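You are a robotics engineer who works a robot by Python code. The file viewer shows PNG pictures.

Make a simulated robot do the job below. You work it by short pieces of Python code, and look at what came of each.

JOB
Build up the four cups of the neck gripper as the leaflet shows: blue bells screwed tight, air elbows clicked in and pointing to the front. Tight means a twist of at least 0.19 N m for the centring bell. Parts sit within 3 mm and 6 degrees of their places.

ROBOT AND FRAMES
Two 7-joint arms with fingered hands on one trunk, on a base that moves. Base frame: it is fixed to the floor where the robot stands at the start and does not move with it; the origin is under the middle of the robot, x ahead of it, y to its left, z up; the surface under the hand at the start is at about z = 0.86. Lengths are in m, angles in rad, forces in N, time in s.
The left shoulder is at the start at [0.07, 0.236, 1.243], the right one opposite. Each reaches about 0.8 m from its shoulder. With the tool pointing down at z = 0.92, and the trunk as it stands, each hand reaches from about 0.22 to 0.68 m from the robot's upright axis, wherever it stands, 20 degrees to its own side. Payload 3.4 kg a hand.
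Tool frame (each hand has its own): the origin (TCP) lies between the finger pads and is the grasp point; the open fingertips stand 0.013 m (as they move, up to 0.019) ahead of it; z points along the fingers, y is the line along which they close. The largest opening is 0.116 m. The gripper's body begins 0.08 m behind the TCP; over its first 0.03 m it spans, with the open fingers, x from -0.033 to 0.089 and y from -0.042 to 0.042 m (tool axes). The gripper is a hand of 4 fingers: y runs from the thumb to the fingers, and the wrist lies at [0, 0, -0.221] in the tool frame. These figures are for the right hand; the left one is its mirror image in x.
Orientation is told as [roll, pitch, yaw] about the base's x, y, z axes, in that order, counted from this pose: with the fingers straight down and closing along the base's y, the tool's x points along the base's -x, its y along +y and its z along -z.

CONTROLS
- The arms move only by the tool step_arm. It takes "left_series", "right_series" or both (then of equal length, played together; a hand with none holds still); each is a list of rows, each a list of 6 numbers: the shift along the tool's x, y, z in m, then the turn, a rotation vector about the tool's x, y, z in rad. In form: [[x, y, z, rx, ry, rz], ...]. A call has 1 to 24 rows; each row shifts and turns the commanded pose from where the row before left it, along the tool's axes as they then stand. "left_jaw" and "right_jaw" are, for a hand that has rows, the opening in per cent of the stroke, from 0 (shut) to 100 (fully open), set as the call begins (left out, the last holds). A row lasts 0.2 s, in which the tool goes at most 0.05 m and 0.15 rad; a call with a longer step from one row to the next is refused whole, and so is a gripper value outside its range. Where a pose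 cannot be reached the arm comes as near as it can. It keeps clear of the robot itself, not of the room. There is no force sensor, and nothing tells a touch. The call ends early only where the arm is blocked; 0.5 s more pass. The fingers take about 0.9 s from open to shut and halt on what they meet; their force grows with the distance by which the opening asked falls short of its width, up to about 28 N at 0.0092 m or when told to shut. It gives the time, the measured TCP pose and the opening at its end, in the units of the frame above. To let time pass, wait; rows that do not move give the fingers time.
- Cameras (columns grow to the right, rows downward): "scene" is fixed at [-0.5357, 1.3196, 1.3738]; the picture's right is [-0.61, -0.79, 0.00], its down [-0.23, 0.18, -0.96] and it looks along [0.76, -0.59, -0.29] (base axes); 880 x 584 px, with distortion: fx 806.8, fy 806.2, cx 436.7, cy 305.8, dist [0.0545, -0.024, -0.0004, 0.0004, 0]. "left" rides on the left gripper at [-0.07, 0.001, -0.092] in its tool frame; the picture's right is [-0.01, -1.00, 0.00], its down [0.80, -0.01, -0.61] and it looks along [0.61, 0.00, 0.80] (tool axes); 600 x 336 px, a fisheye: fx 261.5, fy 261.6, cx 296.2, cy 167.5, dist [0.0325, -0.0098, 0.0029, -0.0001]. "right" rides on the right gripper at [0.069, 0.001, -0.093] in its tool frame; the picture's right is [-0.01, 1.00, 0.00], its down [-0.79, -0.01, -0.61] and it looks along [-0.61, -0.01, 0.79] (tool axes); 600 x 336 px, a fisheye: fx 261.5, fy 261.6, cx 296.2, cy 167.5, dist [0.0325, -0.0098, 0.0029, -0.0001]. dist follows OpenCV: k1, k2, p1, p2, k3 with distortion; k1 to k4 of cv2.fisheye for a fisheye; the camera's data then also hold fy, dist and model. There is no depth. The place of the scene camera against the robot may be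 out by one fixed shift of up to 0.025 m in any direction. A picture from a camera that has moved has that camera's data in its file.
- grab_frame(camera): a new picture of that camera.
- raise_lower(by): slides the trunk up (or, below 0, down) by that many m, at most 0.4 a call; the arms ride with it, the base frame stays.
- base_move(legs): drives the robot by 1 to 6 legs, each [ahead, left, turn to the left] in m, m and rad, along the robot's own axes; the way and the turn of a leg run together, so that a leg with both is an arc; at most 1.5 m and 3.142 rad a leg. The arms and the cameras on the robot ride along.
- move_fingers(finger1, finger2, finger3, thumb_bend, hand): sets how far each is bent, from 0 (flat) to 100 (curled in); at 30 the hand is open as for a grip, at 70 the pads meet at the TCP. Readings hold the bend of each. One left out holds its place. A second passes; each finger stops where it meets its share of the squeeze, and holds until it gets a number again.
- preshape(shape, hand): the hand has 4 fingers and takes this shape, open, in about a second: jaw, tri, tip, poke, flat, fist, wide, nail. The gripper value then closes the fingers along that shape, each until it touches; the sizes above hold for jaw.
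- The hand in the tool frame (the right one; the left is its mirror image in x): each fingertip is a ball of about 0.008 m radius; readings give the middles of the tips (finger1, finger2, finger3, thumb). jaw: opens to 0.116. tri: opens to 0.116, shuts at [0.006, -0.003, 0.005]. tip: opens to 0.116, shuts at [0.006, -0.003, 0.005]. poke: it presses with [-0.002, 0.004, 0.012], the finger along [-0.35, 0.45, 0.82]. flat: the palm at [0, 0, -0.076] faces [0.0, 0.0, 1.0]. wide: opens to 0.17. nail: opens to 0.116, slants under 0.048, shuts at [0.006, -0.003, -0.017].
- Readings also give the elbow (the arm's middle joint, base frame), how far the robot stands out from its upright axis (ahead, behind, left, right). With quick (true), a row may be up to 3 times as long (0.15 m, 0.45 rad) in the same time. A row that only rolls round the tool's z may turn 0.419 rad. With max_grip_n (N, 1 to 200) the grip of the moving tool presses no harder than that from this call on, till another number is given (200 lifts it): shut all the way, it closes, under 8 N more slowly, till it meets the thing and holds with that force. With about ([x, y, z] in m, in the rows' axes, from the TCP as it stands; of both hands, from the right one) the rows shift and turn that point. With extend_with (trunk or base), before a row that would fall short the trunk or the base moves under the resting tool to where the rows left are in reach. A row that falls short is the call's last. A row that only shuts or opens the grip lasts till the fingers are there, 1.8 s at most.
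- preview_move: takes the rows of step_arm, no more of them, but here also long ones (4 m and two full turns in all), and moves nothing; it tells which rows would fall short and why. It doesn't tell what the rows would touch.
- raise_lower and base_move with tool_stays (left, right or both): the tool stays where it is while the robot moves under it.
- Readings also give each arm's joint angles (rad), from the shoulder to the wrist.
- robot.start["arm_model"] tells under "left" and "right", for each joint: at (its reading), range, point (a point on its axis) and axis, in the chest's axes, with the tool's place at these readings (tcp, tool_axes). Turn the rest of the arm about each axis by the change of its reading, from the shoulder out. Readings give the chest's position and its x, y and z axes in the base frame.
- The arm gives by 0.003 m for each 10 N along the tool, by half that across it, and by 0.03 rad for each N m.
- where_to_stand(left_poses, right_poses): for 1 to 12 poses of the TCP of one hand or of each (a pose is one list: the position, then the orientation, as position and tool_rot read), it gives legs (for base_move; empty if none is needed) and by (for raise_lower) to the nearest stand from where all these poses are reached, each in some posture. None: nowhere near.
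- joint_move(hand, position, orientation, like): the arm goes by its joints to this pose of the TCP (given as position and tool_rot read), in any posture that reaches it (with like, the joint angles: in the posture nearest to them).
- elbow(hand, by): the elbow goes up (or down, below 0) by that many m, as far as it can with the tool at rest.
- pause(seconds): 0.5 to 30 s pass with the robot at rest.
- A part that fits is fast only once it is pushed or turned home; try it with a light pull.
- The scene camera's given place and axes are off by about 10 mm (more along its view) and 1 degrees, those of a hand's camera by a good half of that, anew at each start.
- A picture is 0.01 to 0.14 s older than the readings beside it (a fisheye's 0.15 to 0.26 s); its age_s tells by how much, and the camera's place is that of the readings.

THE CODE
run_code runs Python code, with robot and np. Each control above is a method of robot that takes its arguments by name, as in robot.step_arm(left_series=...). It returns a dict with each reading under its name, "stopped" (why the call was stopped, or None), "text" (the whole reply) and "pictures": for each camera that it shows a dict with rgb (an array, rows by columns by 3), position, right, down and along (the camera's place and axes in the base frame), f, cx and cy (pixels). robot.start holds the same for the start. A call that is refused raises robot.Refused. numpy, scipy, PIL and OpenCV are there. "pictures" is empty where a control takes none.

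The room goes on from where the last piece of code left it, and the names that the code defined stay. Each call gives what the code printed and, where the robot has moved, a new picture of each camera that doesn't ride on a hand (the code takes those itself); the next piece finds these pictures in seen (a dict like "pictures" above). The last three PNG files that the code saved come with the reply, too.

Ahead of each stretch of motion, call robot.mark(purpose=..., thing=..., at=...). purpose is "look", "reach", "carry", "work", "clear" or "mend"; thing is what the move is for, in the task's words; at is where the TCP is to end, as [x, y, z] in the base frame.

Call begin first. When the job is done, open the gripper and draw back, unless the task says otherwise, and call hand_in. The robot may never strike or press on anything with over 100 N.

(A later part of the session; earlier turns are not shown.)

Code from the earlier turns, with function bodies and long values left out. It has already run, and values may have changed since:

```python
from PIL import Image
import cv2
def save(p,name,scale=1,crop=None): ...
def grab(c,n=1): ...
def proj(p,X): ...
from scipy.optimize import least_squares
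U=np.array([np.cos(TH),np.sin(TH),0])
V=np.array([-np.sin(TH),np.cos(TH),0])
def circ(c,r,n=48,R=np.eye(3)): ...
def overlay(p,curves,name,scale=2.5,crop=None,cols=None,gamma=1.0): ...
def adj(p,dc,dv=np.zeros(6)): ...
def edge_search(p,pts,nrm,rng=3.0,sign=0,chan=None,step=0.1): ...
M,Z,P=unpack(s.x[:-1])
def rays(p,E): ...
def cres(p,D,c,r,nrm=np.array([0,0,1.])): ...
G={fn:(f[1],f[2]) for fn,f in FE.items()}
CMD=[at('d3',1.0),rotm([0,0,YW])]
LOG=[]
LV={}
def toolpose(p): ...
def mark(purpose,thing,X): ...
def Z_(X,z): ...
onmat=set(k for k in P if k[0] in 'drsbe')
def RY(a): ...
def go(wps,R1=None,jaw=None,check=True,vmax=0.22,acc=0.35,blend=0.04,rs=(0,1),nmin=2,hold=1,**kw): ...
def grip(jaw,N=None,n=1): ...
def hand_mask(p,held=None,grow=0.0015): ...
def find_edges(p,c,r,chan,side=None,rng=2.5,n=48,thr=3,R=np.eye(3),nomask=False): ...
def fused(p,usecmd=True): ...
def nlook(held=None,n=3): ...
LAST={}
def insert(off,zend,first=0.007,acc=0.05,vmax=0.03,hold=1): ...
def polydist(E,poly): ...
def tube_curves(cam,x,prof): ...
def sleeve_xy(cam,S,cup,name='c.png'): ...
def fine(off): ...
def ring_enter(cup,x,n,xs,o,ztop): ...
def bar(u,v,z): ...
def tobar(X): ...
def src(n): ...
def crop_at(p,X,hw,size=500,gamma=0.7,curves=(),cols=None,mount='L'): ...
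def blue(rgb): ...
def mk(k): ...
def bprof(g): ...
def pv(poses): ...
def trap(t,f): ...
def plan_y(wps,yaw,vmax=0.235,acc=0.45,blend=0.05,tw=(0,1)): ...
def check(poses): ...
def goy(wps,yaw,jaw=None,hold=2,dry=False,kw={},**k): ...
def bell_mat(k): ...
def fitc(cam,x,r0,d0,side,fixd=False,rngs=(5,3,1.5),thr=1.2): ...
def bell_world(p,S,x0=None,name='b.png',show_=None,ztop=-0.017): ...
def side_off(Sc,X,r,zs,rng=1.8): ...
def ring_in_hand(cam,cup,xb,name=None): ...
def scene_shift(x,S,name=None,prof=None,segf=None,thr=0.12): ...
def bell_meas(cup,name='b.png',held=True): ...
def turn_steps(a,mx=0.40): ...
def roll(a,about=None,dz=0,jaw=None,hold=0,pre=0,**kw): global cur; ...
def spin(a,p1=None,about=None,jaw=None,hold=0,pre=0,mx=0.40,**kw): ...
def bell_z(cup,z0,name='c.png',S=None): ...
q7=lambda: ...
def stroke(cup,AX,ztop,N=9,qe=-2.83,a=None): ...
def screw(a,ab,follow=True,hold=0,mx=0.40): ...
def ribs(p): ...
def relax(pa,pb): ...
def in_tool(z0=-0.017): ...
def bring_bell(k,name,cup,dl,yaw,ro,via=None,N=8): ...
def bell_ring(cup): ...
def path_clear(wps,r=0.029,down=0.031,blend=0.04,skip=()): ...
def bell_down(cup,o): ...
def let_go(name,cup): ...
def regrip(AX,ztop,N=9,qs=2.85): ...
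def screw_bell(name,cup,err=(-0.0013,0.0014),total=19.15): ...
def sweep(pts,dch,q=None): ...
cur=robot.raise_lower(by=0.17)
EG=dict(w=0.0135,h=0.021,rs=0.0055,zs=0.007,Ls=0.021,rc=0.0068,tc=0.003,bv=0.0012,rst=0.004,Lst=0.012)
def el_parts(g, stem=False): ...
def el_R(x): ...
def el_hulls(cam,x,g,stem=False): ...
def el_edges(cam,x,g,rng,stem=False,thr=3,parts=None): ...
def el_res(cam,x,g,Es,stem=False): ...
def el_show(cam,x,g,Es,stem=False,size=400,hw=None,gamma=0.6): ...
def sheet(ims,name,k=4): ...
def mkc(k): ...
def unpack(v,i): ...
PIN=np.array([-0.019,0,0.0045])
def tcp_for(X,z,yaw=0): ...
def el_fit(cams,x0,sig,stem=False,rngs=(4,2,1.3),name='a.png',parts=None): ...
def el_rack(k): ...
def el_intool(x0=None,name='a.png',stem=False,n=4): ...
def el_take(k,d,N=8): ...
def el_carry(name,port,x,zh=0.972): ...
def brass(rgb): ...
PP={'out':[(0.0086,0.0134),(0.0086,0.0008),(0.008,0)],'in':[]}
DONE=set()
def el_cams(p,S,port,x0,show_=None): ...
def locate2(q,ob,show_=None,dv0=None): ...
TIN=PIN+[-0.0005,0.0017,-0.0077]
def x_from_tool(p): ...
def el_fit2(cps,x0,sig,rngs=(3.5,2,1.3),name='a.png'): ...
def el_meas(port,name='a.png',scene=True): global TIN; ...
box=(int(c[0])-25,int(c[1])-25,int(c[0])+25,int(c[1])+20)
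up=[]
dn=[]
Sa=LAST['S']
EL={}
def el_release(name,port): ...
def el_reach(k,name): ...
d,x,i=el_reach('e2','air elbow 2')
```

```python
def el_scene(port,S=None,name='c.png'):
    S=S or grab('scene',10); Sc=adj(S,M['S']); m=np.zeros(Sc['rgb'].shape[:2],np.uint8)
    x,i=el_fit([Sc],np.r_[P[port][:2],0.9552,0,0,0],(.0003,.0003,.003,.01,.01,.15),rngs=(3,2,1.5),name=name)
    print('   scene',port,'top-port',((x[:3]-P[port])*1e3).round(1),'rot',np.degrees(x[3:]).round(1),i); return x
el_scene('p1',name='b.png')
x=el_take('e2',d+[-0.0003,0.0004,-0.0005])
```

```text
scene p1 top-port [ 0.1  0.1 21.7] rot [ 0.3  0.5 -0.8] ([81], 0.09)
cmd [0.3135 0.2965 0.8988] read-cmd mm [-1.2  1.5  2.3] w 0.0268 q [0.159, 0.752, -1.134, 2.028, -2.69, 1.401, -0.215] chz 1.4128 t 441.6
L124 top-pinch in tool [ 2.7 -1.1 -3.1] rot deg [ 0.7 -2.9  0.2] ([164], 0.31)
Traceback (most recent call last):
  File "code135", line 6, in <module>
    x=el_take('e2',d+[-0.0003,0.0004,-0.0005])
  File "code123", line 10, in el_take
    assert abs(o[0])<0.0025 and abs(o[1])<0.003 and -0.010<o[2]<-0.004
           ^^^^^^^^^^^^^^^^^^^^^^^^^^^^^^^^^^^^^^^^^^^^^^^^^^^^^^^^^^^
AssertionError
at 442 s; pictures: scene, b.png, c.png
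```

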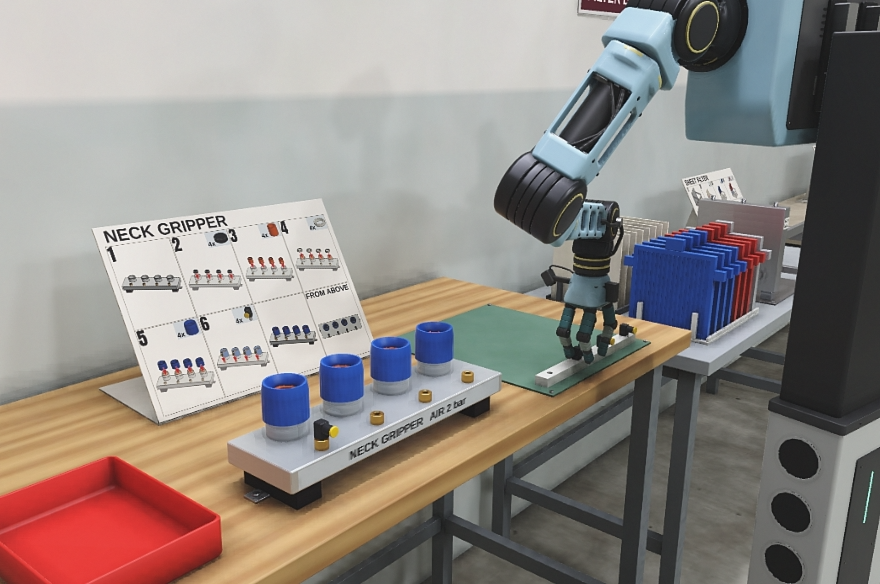

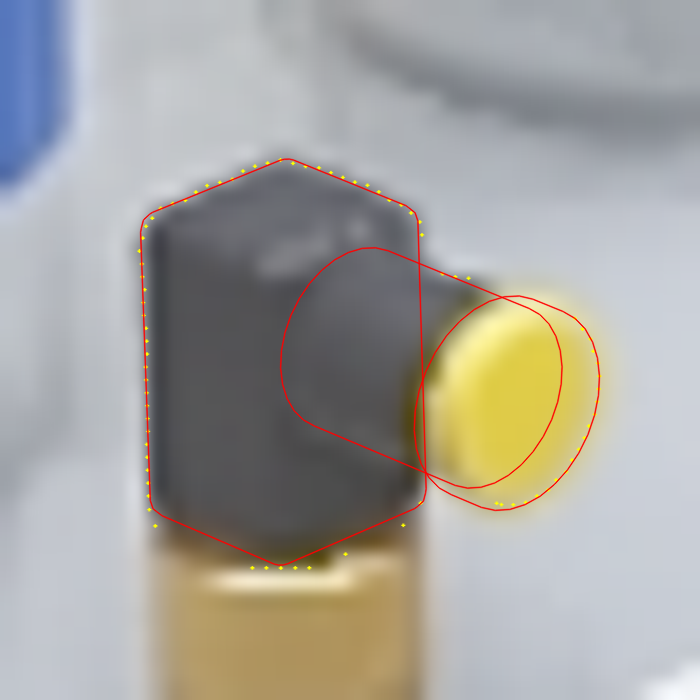

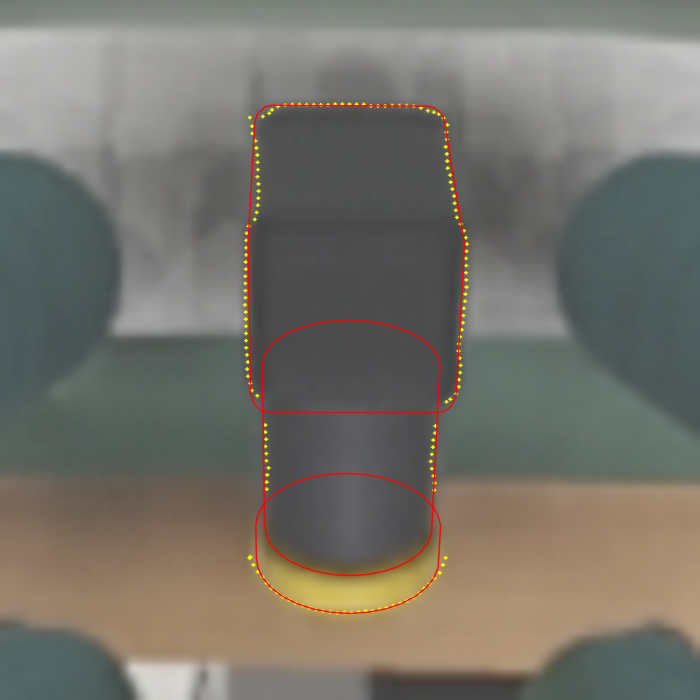

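```python
def el_intool(name='a.png',n=4):
    p=nlook(None,n); q=fused(p); cam=adj(q,M['L']); cam['mask']=hand_mask(dict(p),None,0.0003); tp,R=toolpose(q)
    x0=np.r_[(tp+R@PIN)[:2],0.9022,0,0,0]
    x,i=el_fit([cam],x0,(.003,.003,.0002,.01,.003,.1),rngs=(5,3,1.5,1.2),name=name); o=R.T@(x[:3]-tp)-PIN
    print(p['name'],'top-pinch in tool',(o*1e3).round(1),'rot deg',np.degrees(x[3:]).round(1),i); LAST['p']=p; return x,o
def el_pinch(k,N=8):
    global TIN
    x,o=el_intool('c.png'); assert abs(o[0])<0.0025 and abs(o[1])<0.003 and -0.010<o[2]<-0.004
    grip(0,N); onmat.discard(k); x,o=el_intool(); TIN=PIN+o*[1,0.8,1]; return x
def el_take(k,d):
    tgt=CMD[0]+[d[0],d[1],0]; tgt[2]=0.898
    go([Z_(tgt,CMD[0][2]-0.012),tgt],acc=0.15,blend=0.01,hold=1,jaw=24); return el_pinch(k)
def el_carry(name,port,err,zh=0.970):
    T=Z_(P[port]-RY(0)@TIN-np.r_[err,0],zh)
    mark('carry',name,Z_(T,0.95))
    goy([Z_(CMD[0],0.975),Z_(T,0.992),T],0,acc=0.25,blend=0.03); print(cur['left_fingertips'])
    return el_meas(port,'b.png')
x=el_pinch('e2')
o,x=el_carry('air elbow 2','p2',(-0.0032,-0.0004))
```

```text
L125 top-pinch in tool [ 1.8 -1.1 -3.1] rot deg [ 0.6 -0.1  0.1] ([166], 0.31)
Traceback (most recent call last):
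  File "code136", line 18, in <module>
    x=el_pinch('e2')
  File "code136", line 8, in el_pinch
    x,o=el_intool('c.png'); assert abs(o[0])<0.0025 and abs(o[1])<0.003 and -0.010<o[2]<-0.004
                                   ^^^^^^^^^^^^^^^^^^^^^^^^^^^^^^^^^^^^^^^^^^^^^^^^^^^^^^^^^^^
AssertionError
at 442 s; pictures: c.png
```

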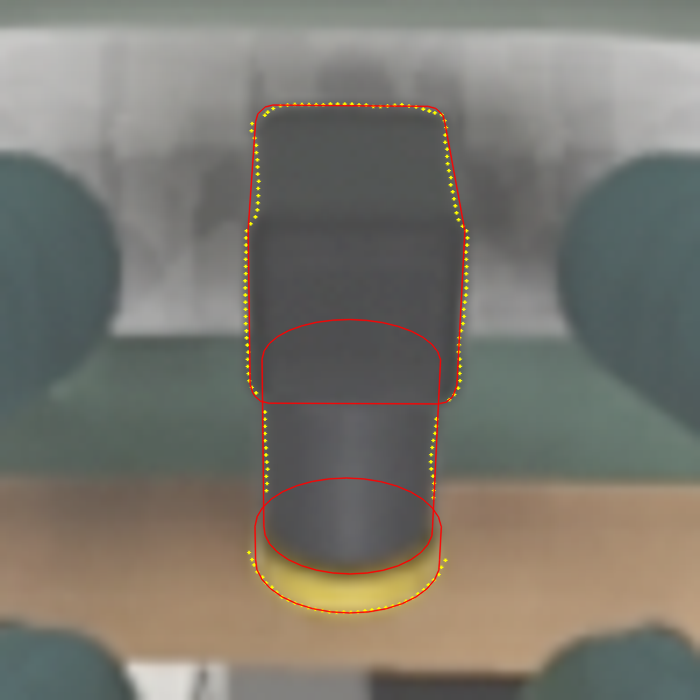

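```python
ims=[]
for k,e in [('L111','e1'),('L125','e2')]:
    p=LV[k]; ims.append(overlay(p,[],None,5,(220,40,380,200),gamma=0.6)); print(k,toolpose(fused(p))[0],p['age_s'] if 'age_s' in p else '')
Image.fromarray(np.hstack(ims)).save('a.png')
p=LV['L125']; cam=adj(fused(p),M['L']); cam['mask']=hand_mask(dict(p),None,0.0003)
for e in ['e3','e4']:
    x,i=el_fit([cam],np.r_[P[e],0,0,0],(.003,.003,.003,.003,.003,.01),rngs=(4,2,1.2),name=None); print(e,((x[:3]-P[e])*1e3).round(1),i)
save(p,'b.png',2.5)
```

```text
L111 [0.2937 0.377  0.8988] 0.215
L125 [0.3127 0.2969 0.9006] 0.234
e3 [ 0.9 -0.7 -2.6] ([114], 0.1)
e4 [-0.5  0.5 -2.9] ([126], 0.09)
at 442 s; pictures: a.png, b.png
```

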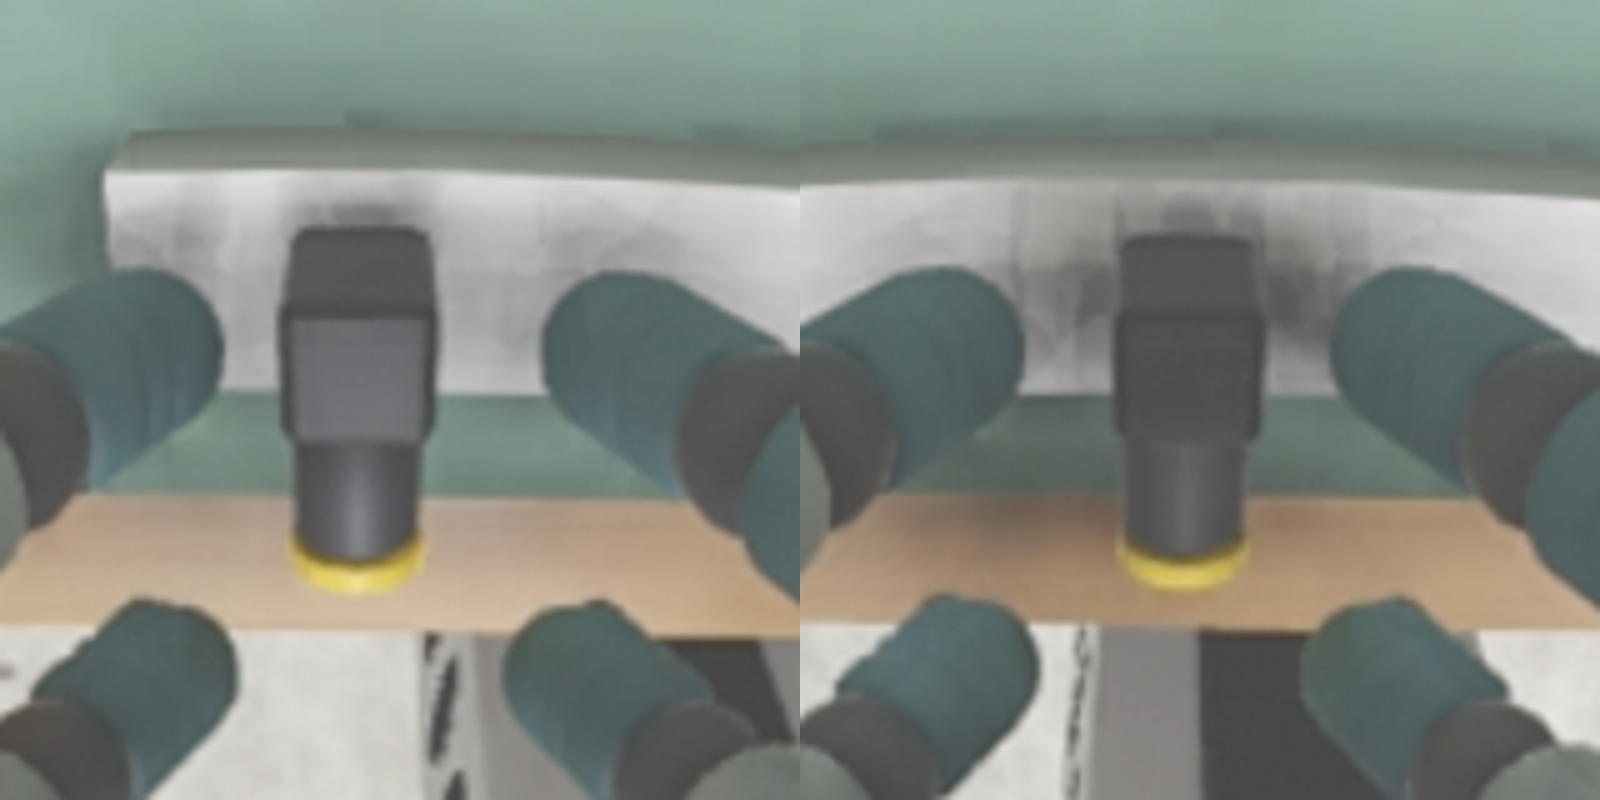

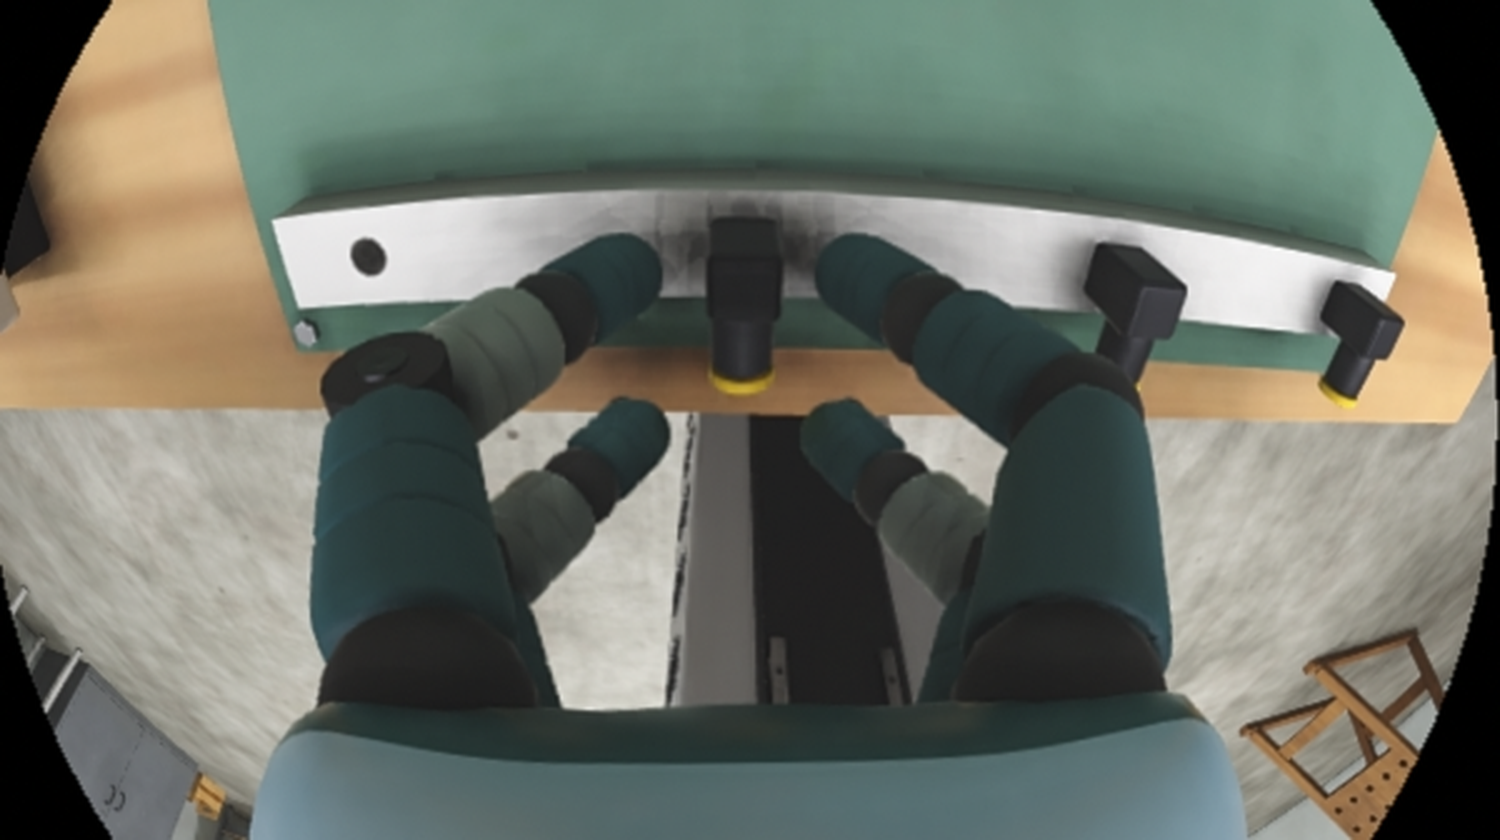

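```python
def el_intool(name='a.png',n=4):
    p=nlook(None,n); q=fused(p); cam=adj(q,M['L']); cam['mask']=hand_mask(dict(p),None,0.0003); tp,R=toolpose(q)
    x0=np.r_[(tp+R@PIN)[:2],0.901,0,0,0]
    x,i=el_fit([cam],x0,(.003,.003,.002,.01,.003,.1),rngs=(5,3,1.5,1.2),name=name); o=R.T@(x[:3]-tp)-PIN
    print(p['name'],'top-pinch in tool',(o*1e3).round(1),'rot deg',np.degrees(x[3:]).round(1),i); LAST['p']=p; return x,o
go([CMD[0]-0.0012*U-0.0007*V+[0,0,-0.0036]],acc=0.06,hold=1)
x=el_pinch('e2')
o,x=el_carry('air elbow 2','p2',(-0.0032,-0.0004))
```

```text
cmd [0.3125 0.2956 0.8952] read-cmd mm [-1.3 -0.5  1.4] w 0.0268 q [0.157, 0.744, -1.14, 2.011, -2.697, 1.391, -0.215] chz 1.4128 t 442.5
L126 top-pinch in tool [ 0.1 -0.2 -8.3] rot deg [ 0.5 -0.1 -0.1] ([173], 0.25)
cmd [0.3125 0.2956 0.8952] read-cmd mm [-1.2 -0.3  1.3] w 0.005 q [0.157, 0.744, -1.14, 2.009, -2.697, 1.389, -0.215] chz 1.4128 t 443.9
  tips [[-0.0189, 0.0133, 0.0049], [0.0194, 0.0063, 0.0038], [0.0189, -0.0067, 0.005], [-0.0185, -0.0126, 0.0049]] [66.0, 71.0, 71.0, 67.0]
L127 top-pinch in tool [-0.   1.1 -9.9] rot deg [-0.4  0.   0.7] ([93], 0.28)
  rows 19
cmd [0.2315 0.7597 0.97  ] read-cmd mm [-3.8 -0.1  0.8] w 0.0057 q [0.164, 1.862, -1.389, 1.628, -0.965, 0.417, -1.948] chz 1.4119 t 448.6
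[[-0.0189, 0.0133, 0.0049], [0.0185, 0.005, 0.0039], [0.0195, -0.0057, 0.0045], [-0.0189, -0.0111, 0.0036]]
L128 tool-cmd [-4.4 -0.1  0.5] (161, 0.12) top-pinch [ -0.8   1.8 -10.7] rot [-2.1  3.3  1.2] ([77, 27], 0.19)
   tip-port [-2.2 -0.1 10.4] (hand alone [-1.8  0.2 10.9] ) top z 0.9767
at 449 s; pictures: scene, a.png, c.png, b.png
```

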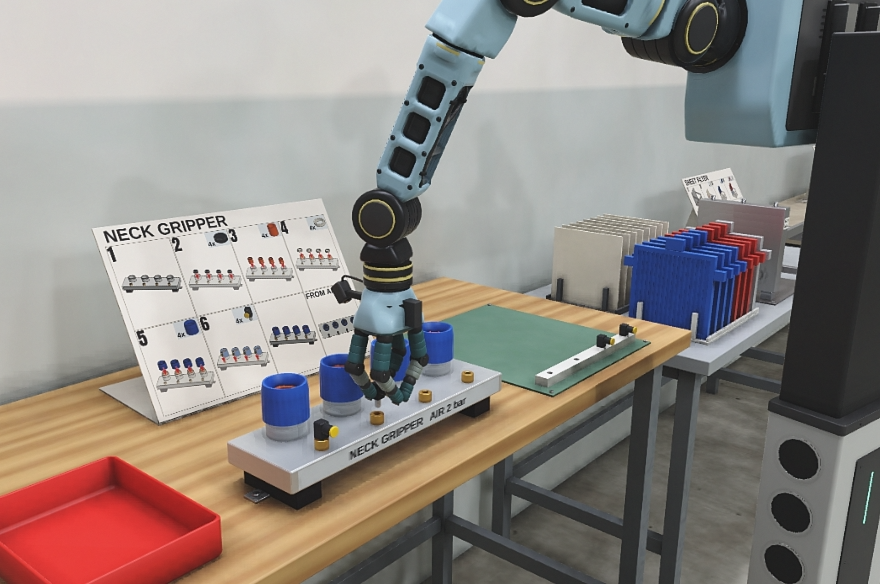

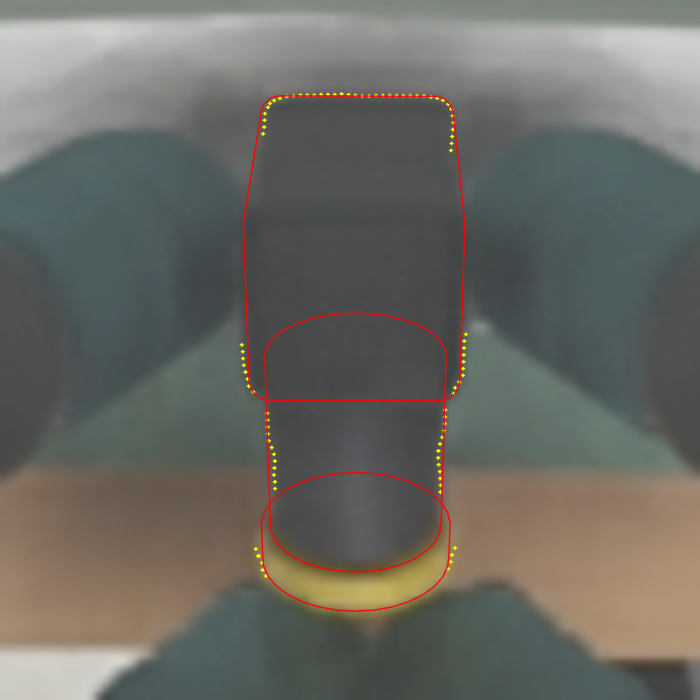

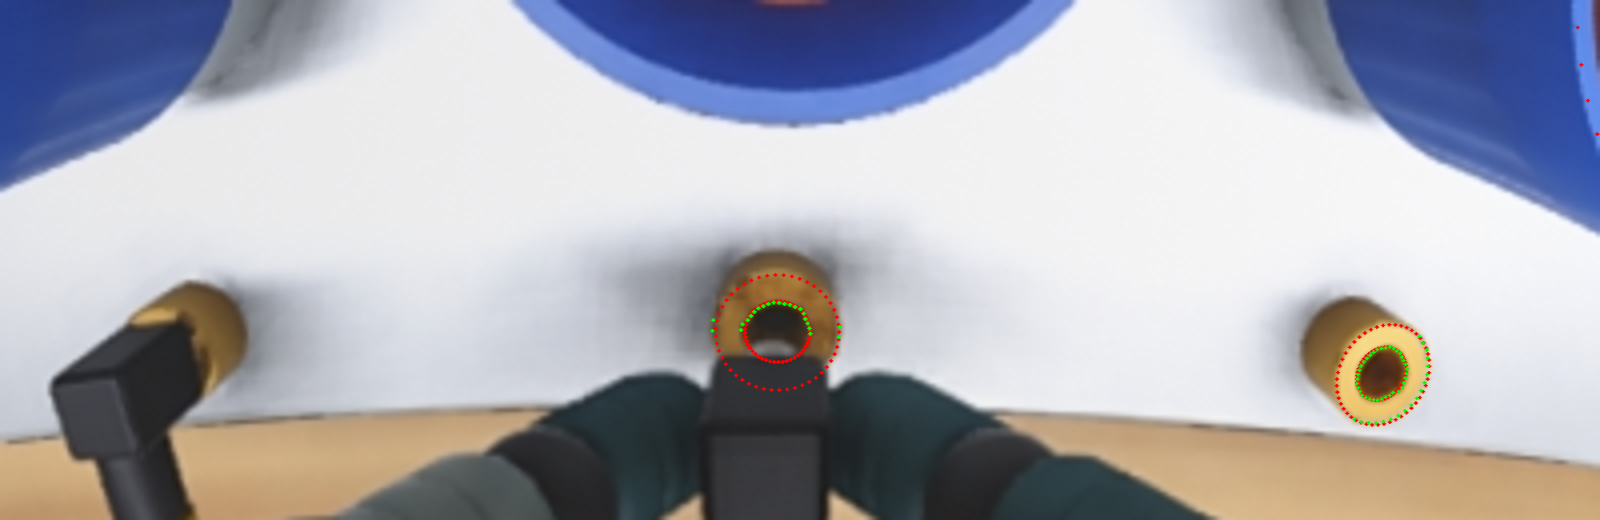

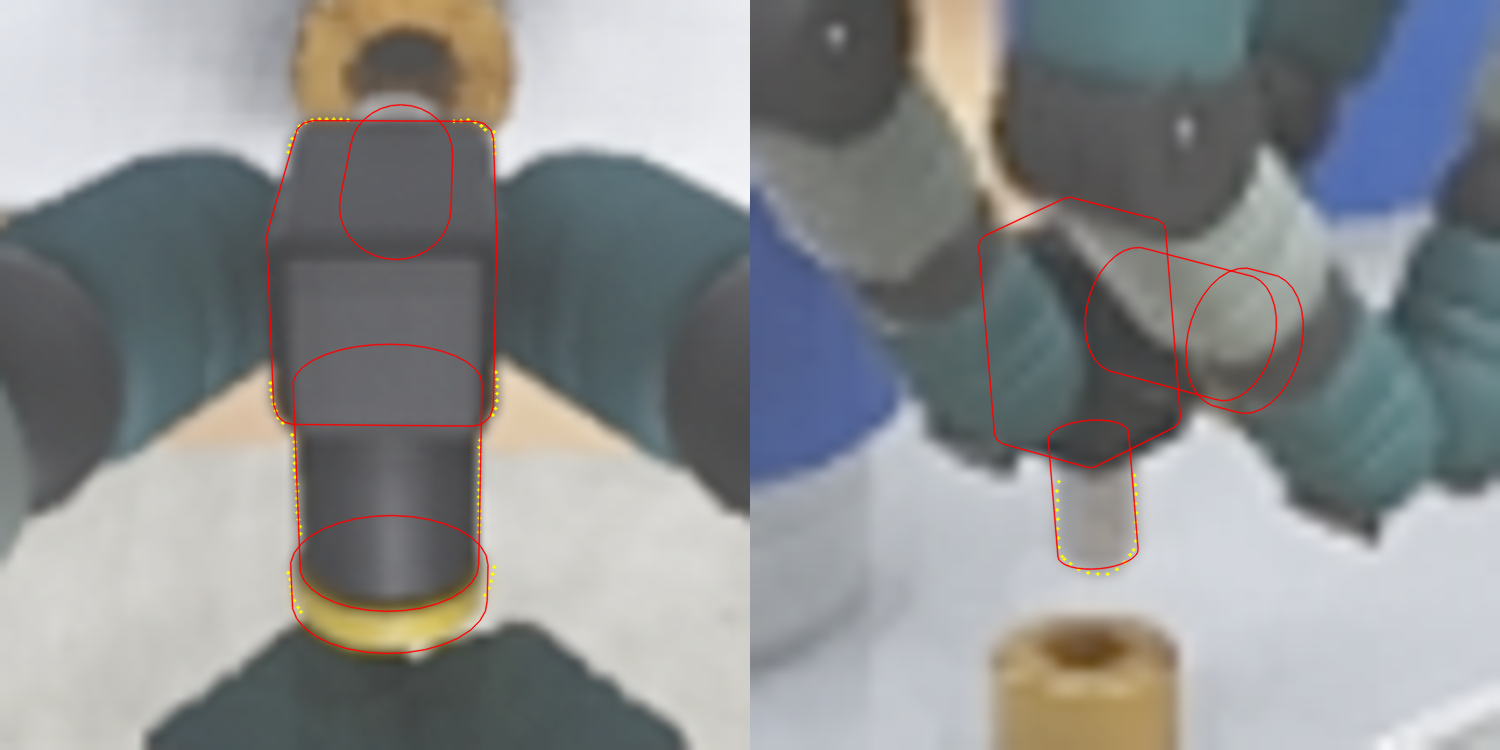

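```python
def tip_fit(cam,Sc,x,port,name='b.png'):
    t0=x[:3]-el_R(x)[:,2]*(EG['h']+EG['Lst']); t=t0.copy(); r=EG['rst']
    mb=np.zeros(cam['rgb'].shape[:2],np.uint8); cv2.fillConvexPoly(mb,np.round(el_hulls(cam,x,EG)[0]*16).astype(np.int32),1,8,4); mb=cv2.dilate(mb,np.ones((3,3),np.uint8))
    prof={'out':[(r,0.0002),(r,0.012)],'in':[]}; hull=lambda t:tube_curves(Sc,np.r_[t+[0,0,0.012],0,0],prof)[0]
    hp=tube_curves(Sc,np.r_[P[port],0,0],PP)[0]; hb=el_hulls(Sc,x,EG)[0]; c2=dict(cam); c2['mask']=mb
    for rng in (2.5,1.5,1.2):
        E=find_edges(c2,t,r,np.array([0.35,-0.25,-0.9]),'near',rng,n=72,thr=2)
        h=hull(t); hc=np.vstack([h,h[:1]]); s=np.r_[0,np.cumsum(np.linalg.norm(np.diff(hc,axis=0),axis=1))]; u=np.arange(0,s[-1],0.5)
        q=np.c_[np.interp(u,s,hc[:,0]),np.interp(u,s,hc[:,1])]; _,nn=polydist(q,h); k=(polydist(q,hb)[0]>1.5)&(polydist(q,hp)[0]>1.2)
        F,st=edge_search(Sc,q[k],nn[k],rng*0.6,sign=1); F=F[st>3]; D=rays(cam,E) if len(E) else None
        def f(t):
            a=np.r_[cres(cam,D,t,r)/0.6 if len(E) else [],polydist(F,hull(t))[0]/0.35]; return np.r_[np.sign(a)*np.sqrt(2*(np.sqrt(1+a*a)-1)),(t-t0)/[0.001,0.001,0.0008]]
        ss=least_squares(f,t,x_scale=1e-3); t=ss.x
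    c=proj(cam,t)[0]; d=proj(Sc,t)[0]
    Image.fromarray(np.hstack([overlay(cam,[proj(cam,circ(t,r)),proj(cam,circ(Z_(P[port],G['p_ti'][1]),G['p_ti'][0])),E],None,15,(int(c[0])-25,int(c[1])-28,int(c[0])+25,int(c[1])+22),cols=[(255,0,0),(0,255,255),(0,255,0)],gamma=0.7),overlay(Sc,[hull(t),hp,F],None,25,(int(d[0])-15,int(d[1])-15,int(d[0])+15,int(d[1])+15),cols=[(255,0,0),(0,255,255),(0,255,0)],gamma=0.9)])).save(name)
    print('   stem tip-port',((t-P[port])*1e3).round(2),len(E),len(F)); return t-P[port]
def el_meas(port,name='a.png',tip=True):
    global TIN
    p=nlook(None,6); S=grab('scene',6)
    tp,R,cam,info=el_cams(p,S,port,x_from_tool(p),'c.png'); Sc=adj(S,M['S'])
    x,i=el_fit2([(cam,[0,1,2])],np.r_[tp+R@TIN,0,0,0],(.002,.002,.001,.004,.004,.1),name=name)
    t=x[:3]-el_R(x)[:,2]*(EG['h']+EG['Lst']); TIN=R.T@(x[:3]-tp); LAST.update(p=p,S=S,tp=tp,R=R,cam=cam,x=x,err=tp-CMD[0])
    print(p['name'],'tool-cmd',((tp-CMD[0])*1e3).round(1),info,'top-pinch',((TIN-PIN)*1e3).round(1),'rot',np.degrees(x[3:]).round(1),i,'body tip-port',((t-P[port])*1e3).round(1),'top z %.4f'%x[2])
    return (tip_fit(cam,Sc,x,port) if tip else t-P[port]),x
TIN=PIN+[0,0.001,-0.0095]
o,x=el_meas('p2')
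print('port in scene',(scene_shift(np.r_[P['p2'],0,0],LAST['S'],None,PP,brass,0.2)[1]*1e3).round(2))
```

```text
L129 tool-cmd [-4.3 -0.1  0.5] (161, 0.12) top-pinch [  0.1   1.6 -10.9] rot [-0.9  0.1  0.8] ([73], 0.17) body tip-port [-1.4  0.6 10.5] top z 0.9768
   stem tip-port [-1.47 -0.33  9.93] 17 38
port in scene [ 0.02 -0.17]
at 449 s; pictures: c.png, a.png, b.png
```

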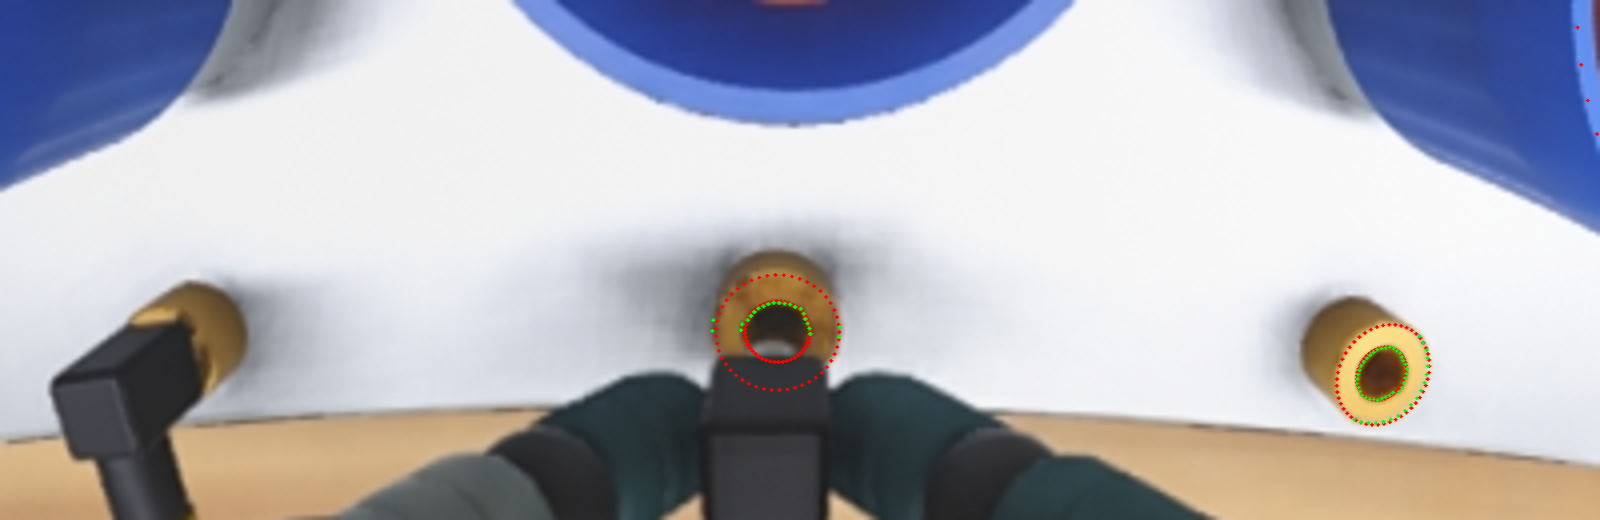

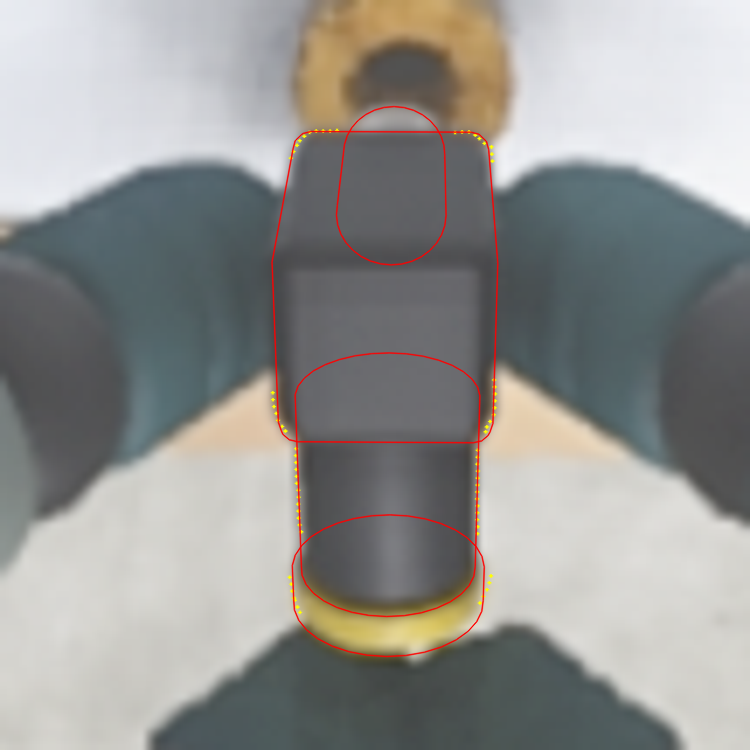

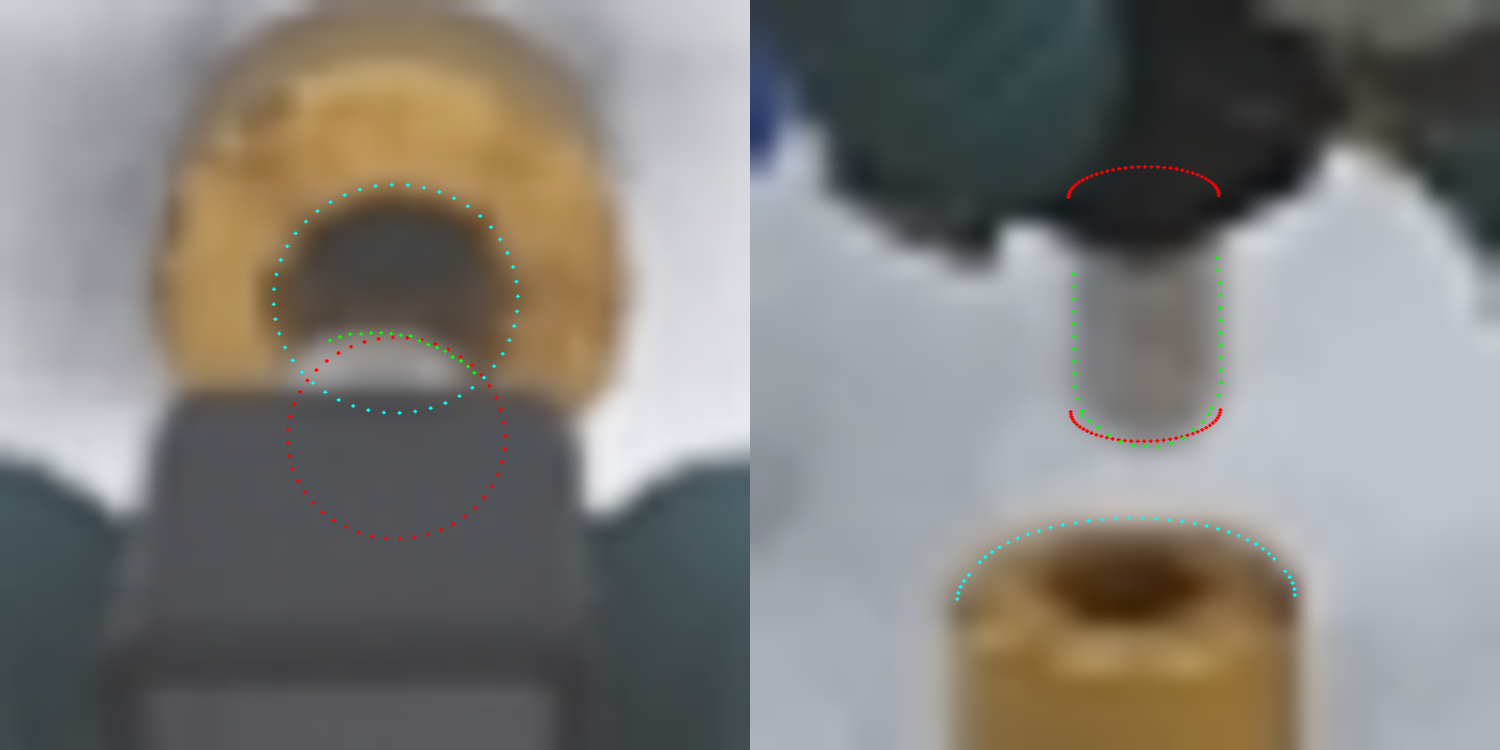

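```python
def el_near(port,o,gap=0.0025):
    d=np.array([-o[0],-o[1],gap-o[2]]); go([CMD[0]+d*[1,1,0.5],CMD[0]+d],acc=0.05,blend=0.002,hold=2,nmin=3); return el_meas(port)
o,x=el_near('p2',np.array([-0.0015,-0.0001,o[2]]))
```

```text
cmd [0.233  0.7598 0.9626] read-cmd mm [-4.2  0.7  0.7] w 0.0057 q [0.157, 1.836, -1.382, 1.607, -0.976, 0.415, -1.937] chz 1.4119 t 449.8
L130 tool-cmd [-4.3 -1.3  1.1] (126, 0.16) top-pinch [ -0.1   1.7 -11. ] rot [-0.1  0.2  1.4] ([71], 0.19) body tip-port [0.1 0.  3.8] top z 0.9701
   stem tip-port [ 0.15 -0.67  3.42] 17 21
at 450 s; pictures: scene, c.png, a.png, b.png
```

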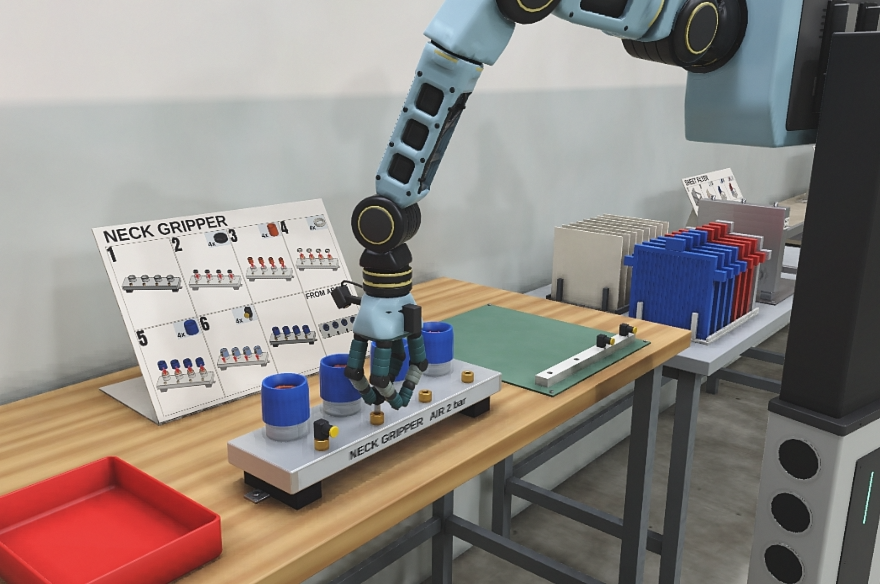

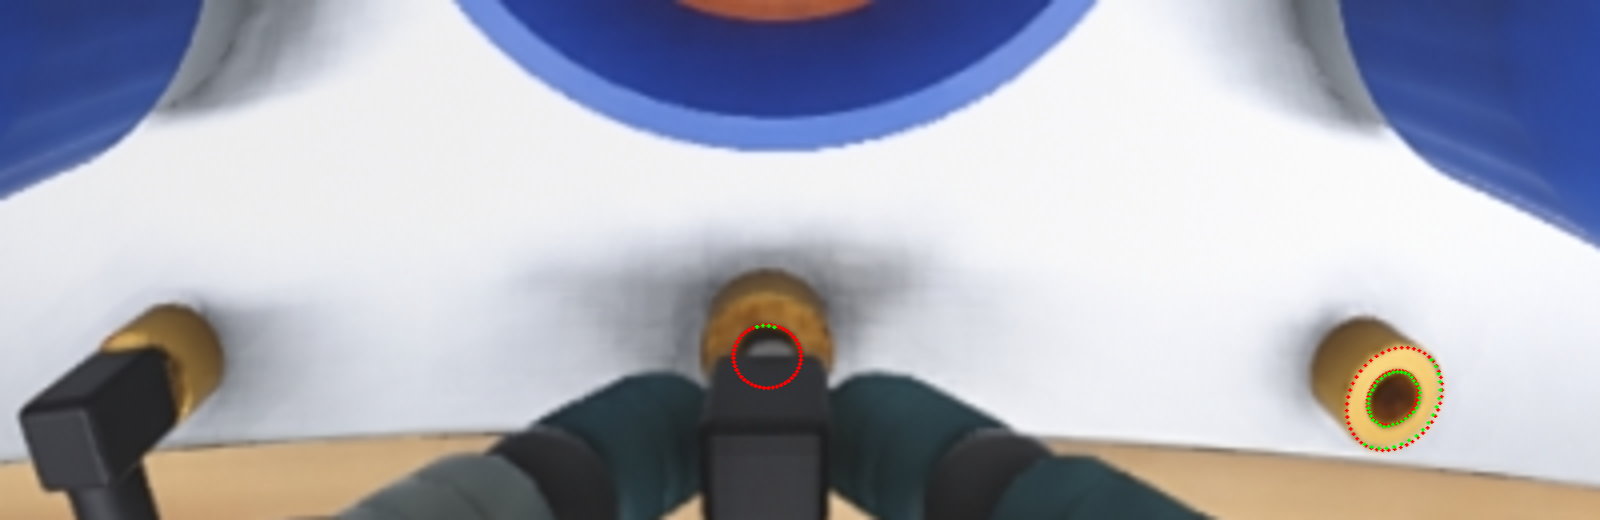

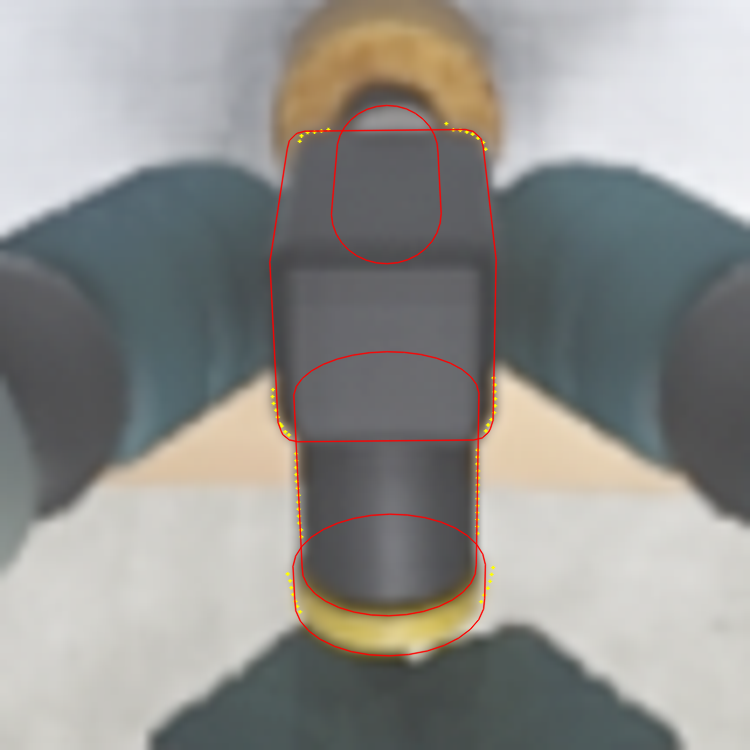

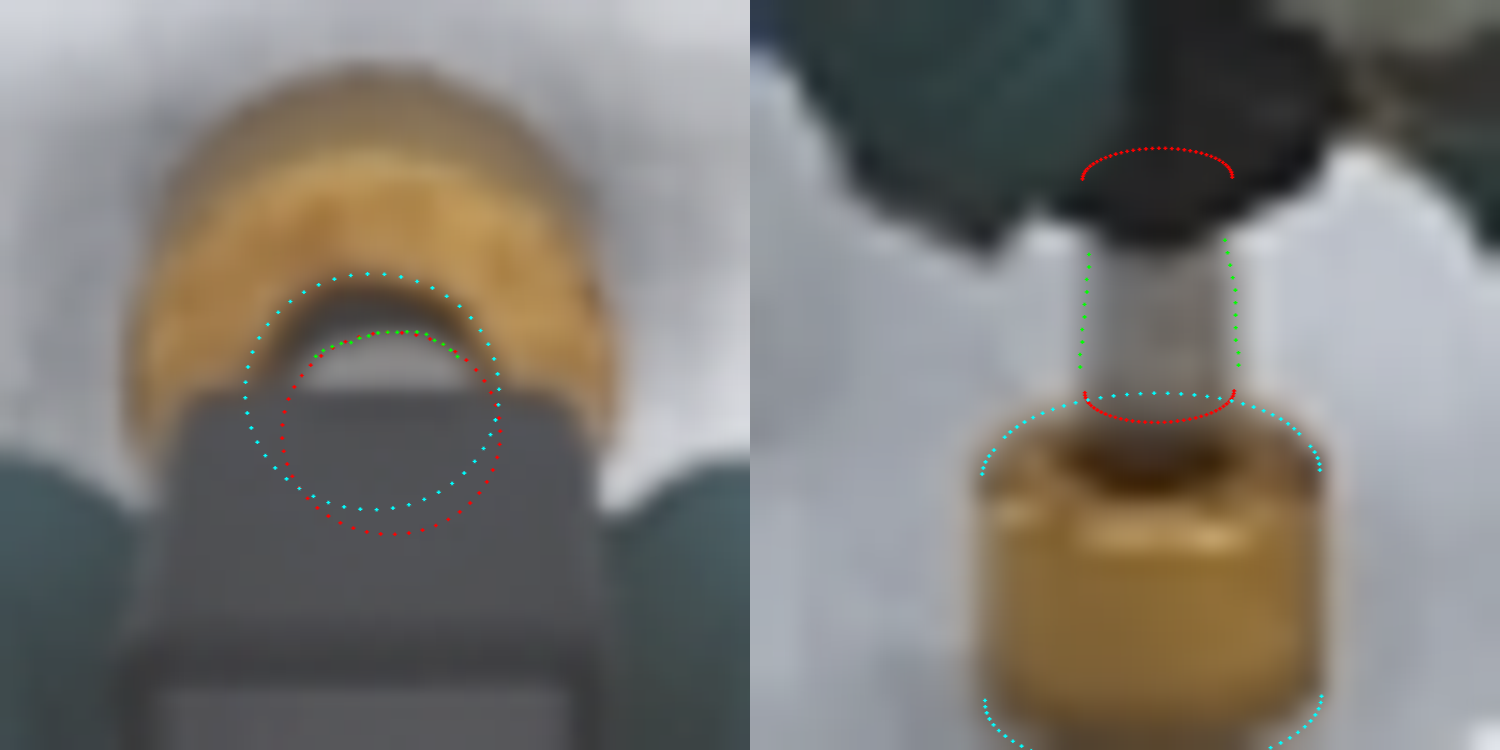

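```python
def el_home(name,port,o):
    insert(o*0.9,CMD[0][2]-o[2]-0.005,first=0.001,vmax=0.014,hold=0)
    o,x=el_meas(port,tip=False); assert o[2]<-0.0025 and LAST['err'][2]<0.0028
    zn=CMD[0][2]-(o[2]+0.0112); mark('work',name,Z_(CMD[0],zn))
    go([Z_(CMD[0],zn-0.0068)],acc=0.05,vmax=0.018,hold=1,jaw=0,max_grip_n=20)
    o,x=el_meas(port,tip=False); Sa=LAST['S']; z1=x[2]; assert z1<0.9565
    go([Z_(CMD[0],zn+0.0045)],acc=0.06,vmax=0.02,hold=1)
    o,x=el_meas(port,tip=False); c=proj(adj(Sa,M['S']),P[port])[0]; box=(int(c[0])-25,int(c[1])-25,int(c[0])+25,int(c[1])+20)
    Image.fromarray(np.hstack([overlay(s,[],None,16,box,gamma=0.7) for s in (Sa,LAST['S'])])).save('b.png'); print('   rose %.1f mm under the pull'%((x[2]-z1)*1e3))
el_home('air elbow 2','p2',np.array([0.0001,-0.0006,0.0032]))
```

```text
cmd [0.2329 0.7604 0.9544] read-cmd mm [-3.6 -0.3  1. ] w 0.0041 q [0.155, 1.805, -1.384, 1.576, -0.977, 0.412, -1.943] chz 1.4119 t 451.3
L131 tool-cmd [-4.1 -0.2  1.1] (107, 0.18) top-pinch [  0.2   0.7 -10.5] rot [0.1 0.1 0.8] ([75], 0.23) body tip-port [ 0.3  0.7 -4.9] top z 0.9614
cmd [0.2329 0.7604 0.9413] read-cmd mm [-5.1 -0.8  6.4] w 0.0064 q [0.15, 1.777, -1.388, 1.553, -0.979, 0.394, -1.946] chz 1.4121 t 452.7
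L132 tool-cmd [-3.9 -1.   7. ] (107, 0.18) top-pinch [ -0.2   1.2 -12.7] rot [-0.   0.1  1.4] ([69], 0.15) body tip-port [ 0.7  0.5 -9.7] top z 0.9566
Traceback (most recent call last):
  File "code141", line 10, in <module>
    el_home('air elbow 2','p2',np.array([0.0001,-0.0006,0.0032]))
    ~~~~~~~^^^^^^^^^^^^^^^^^^^^^^^^^^^^^^^^^^^^^^^^^^^^^^^^^^^^^^
  File "code141", line 6, in el_home
    o,x=el_meas(port,tip=False); Sa=LAST['S']; z1=x[2]; assert z1<0.9565
                                                               ^^^^^^^^^
AssertionError
at 453 s; pictures: scene, c.png, a.png
```

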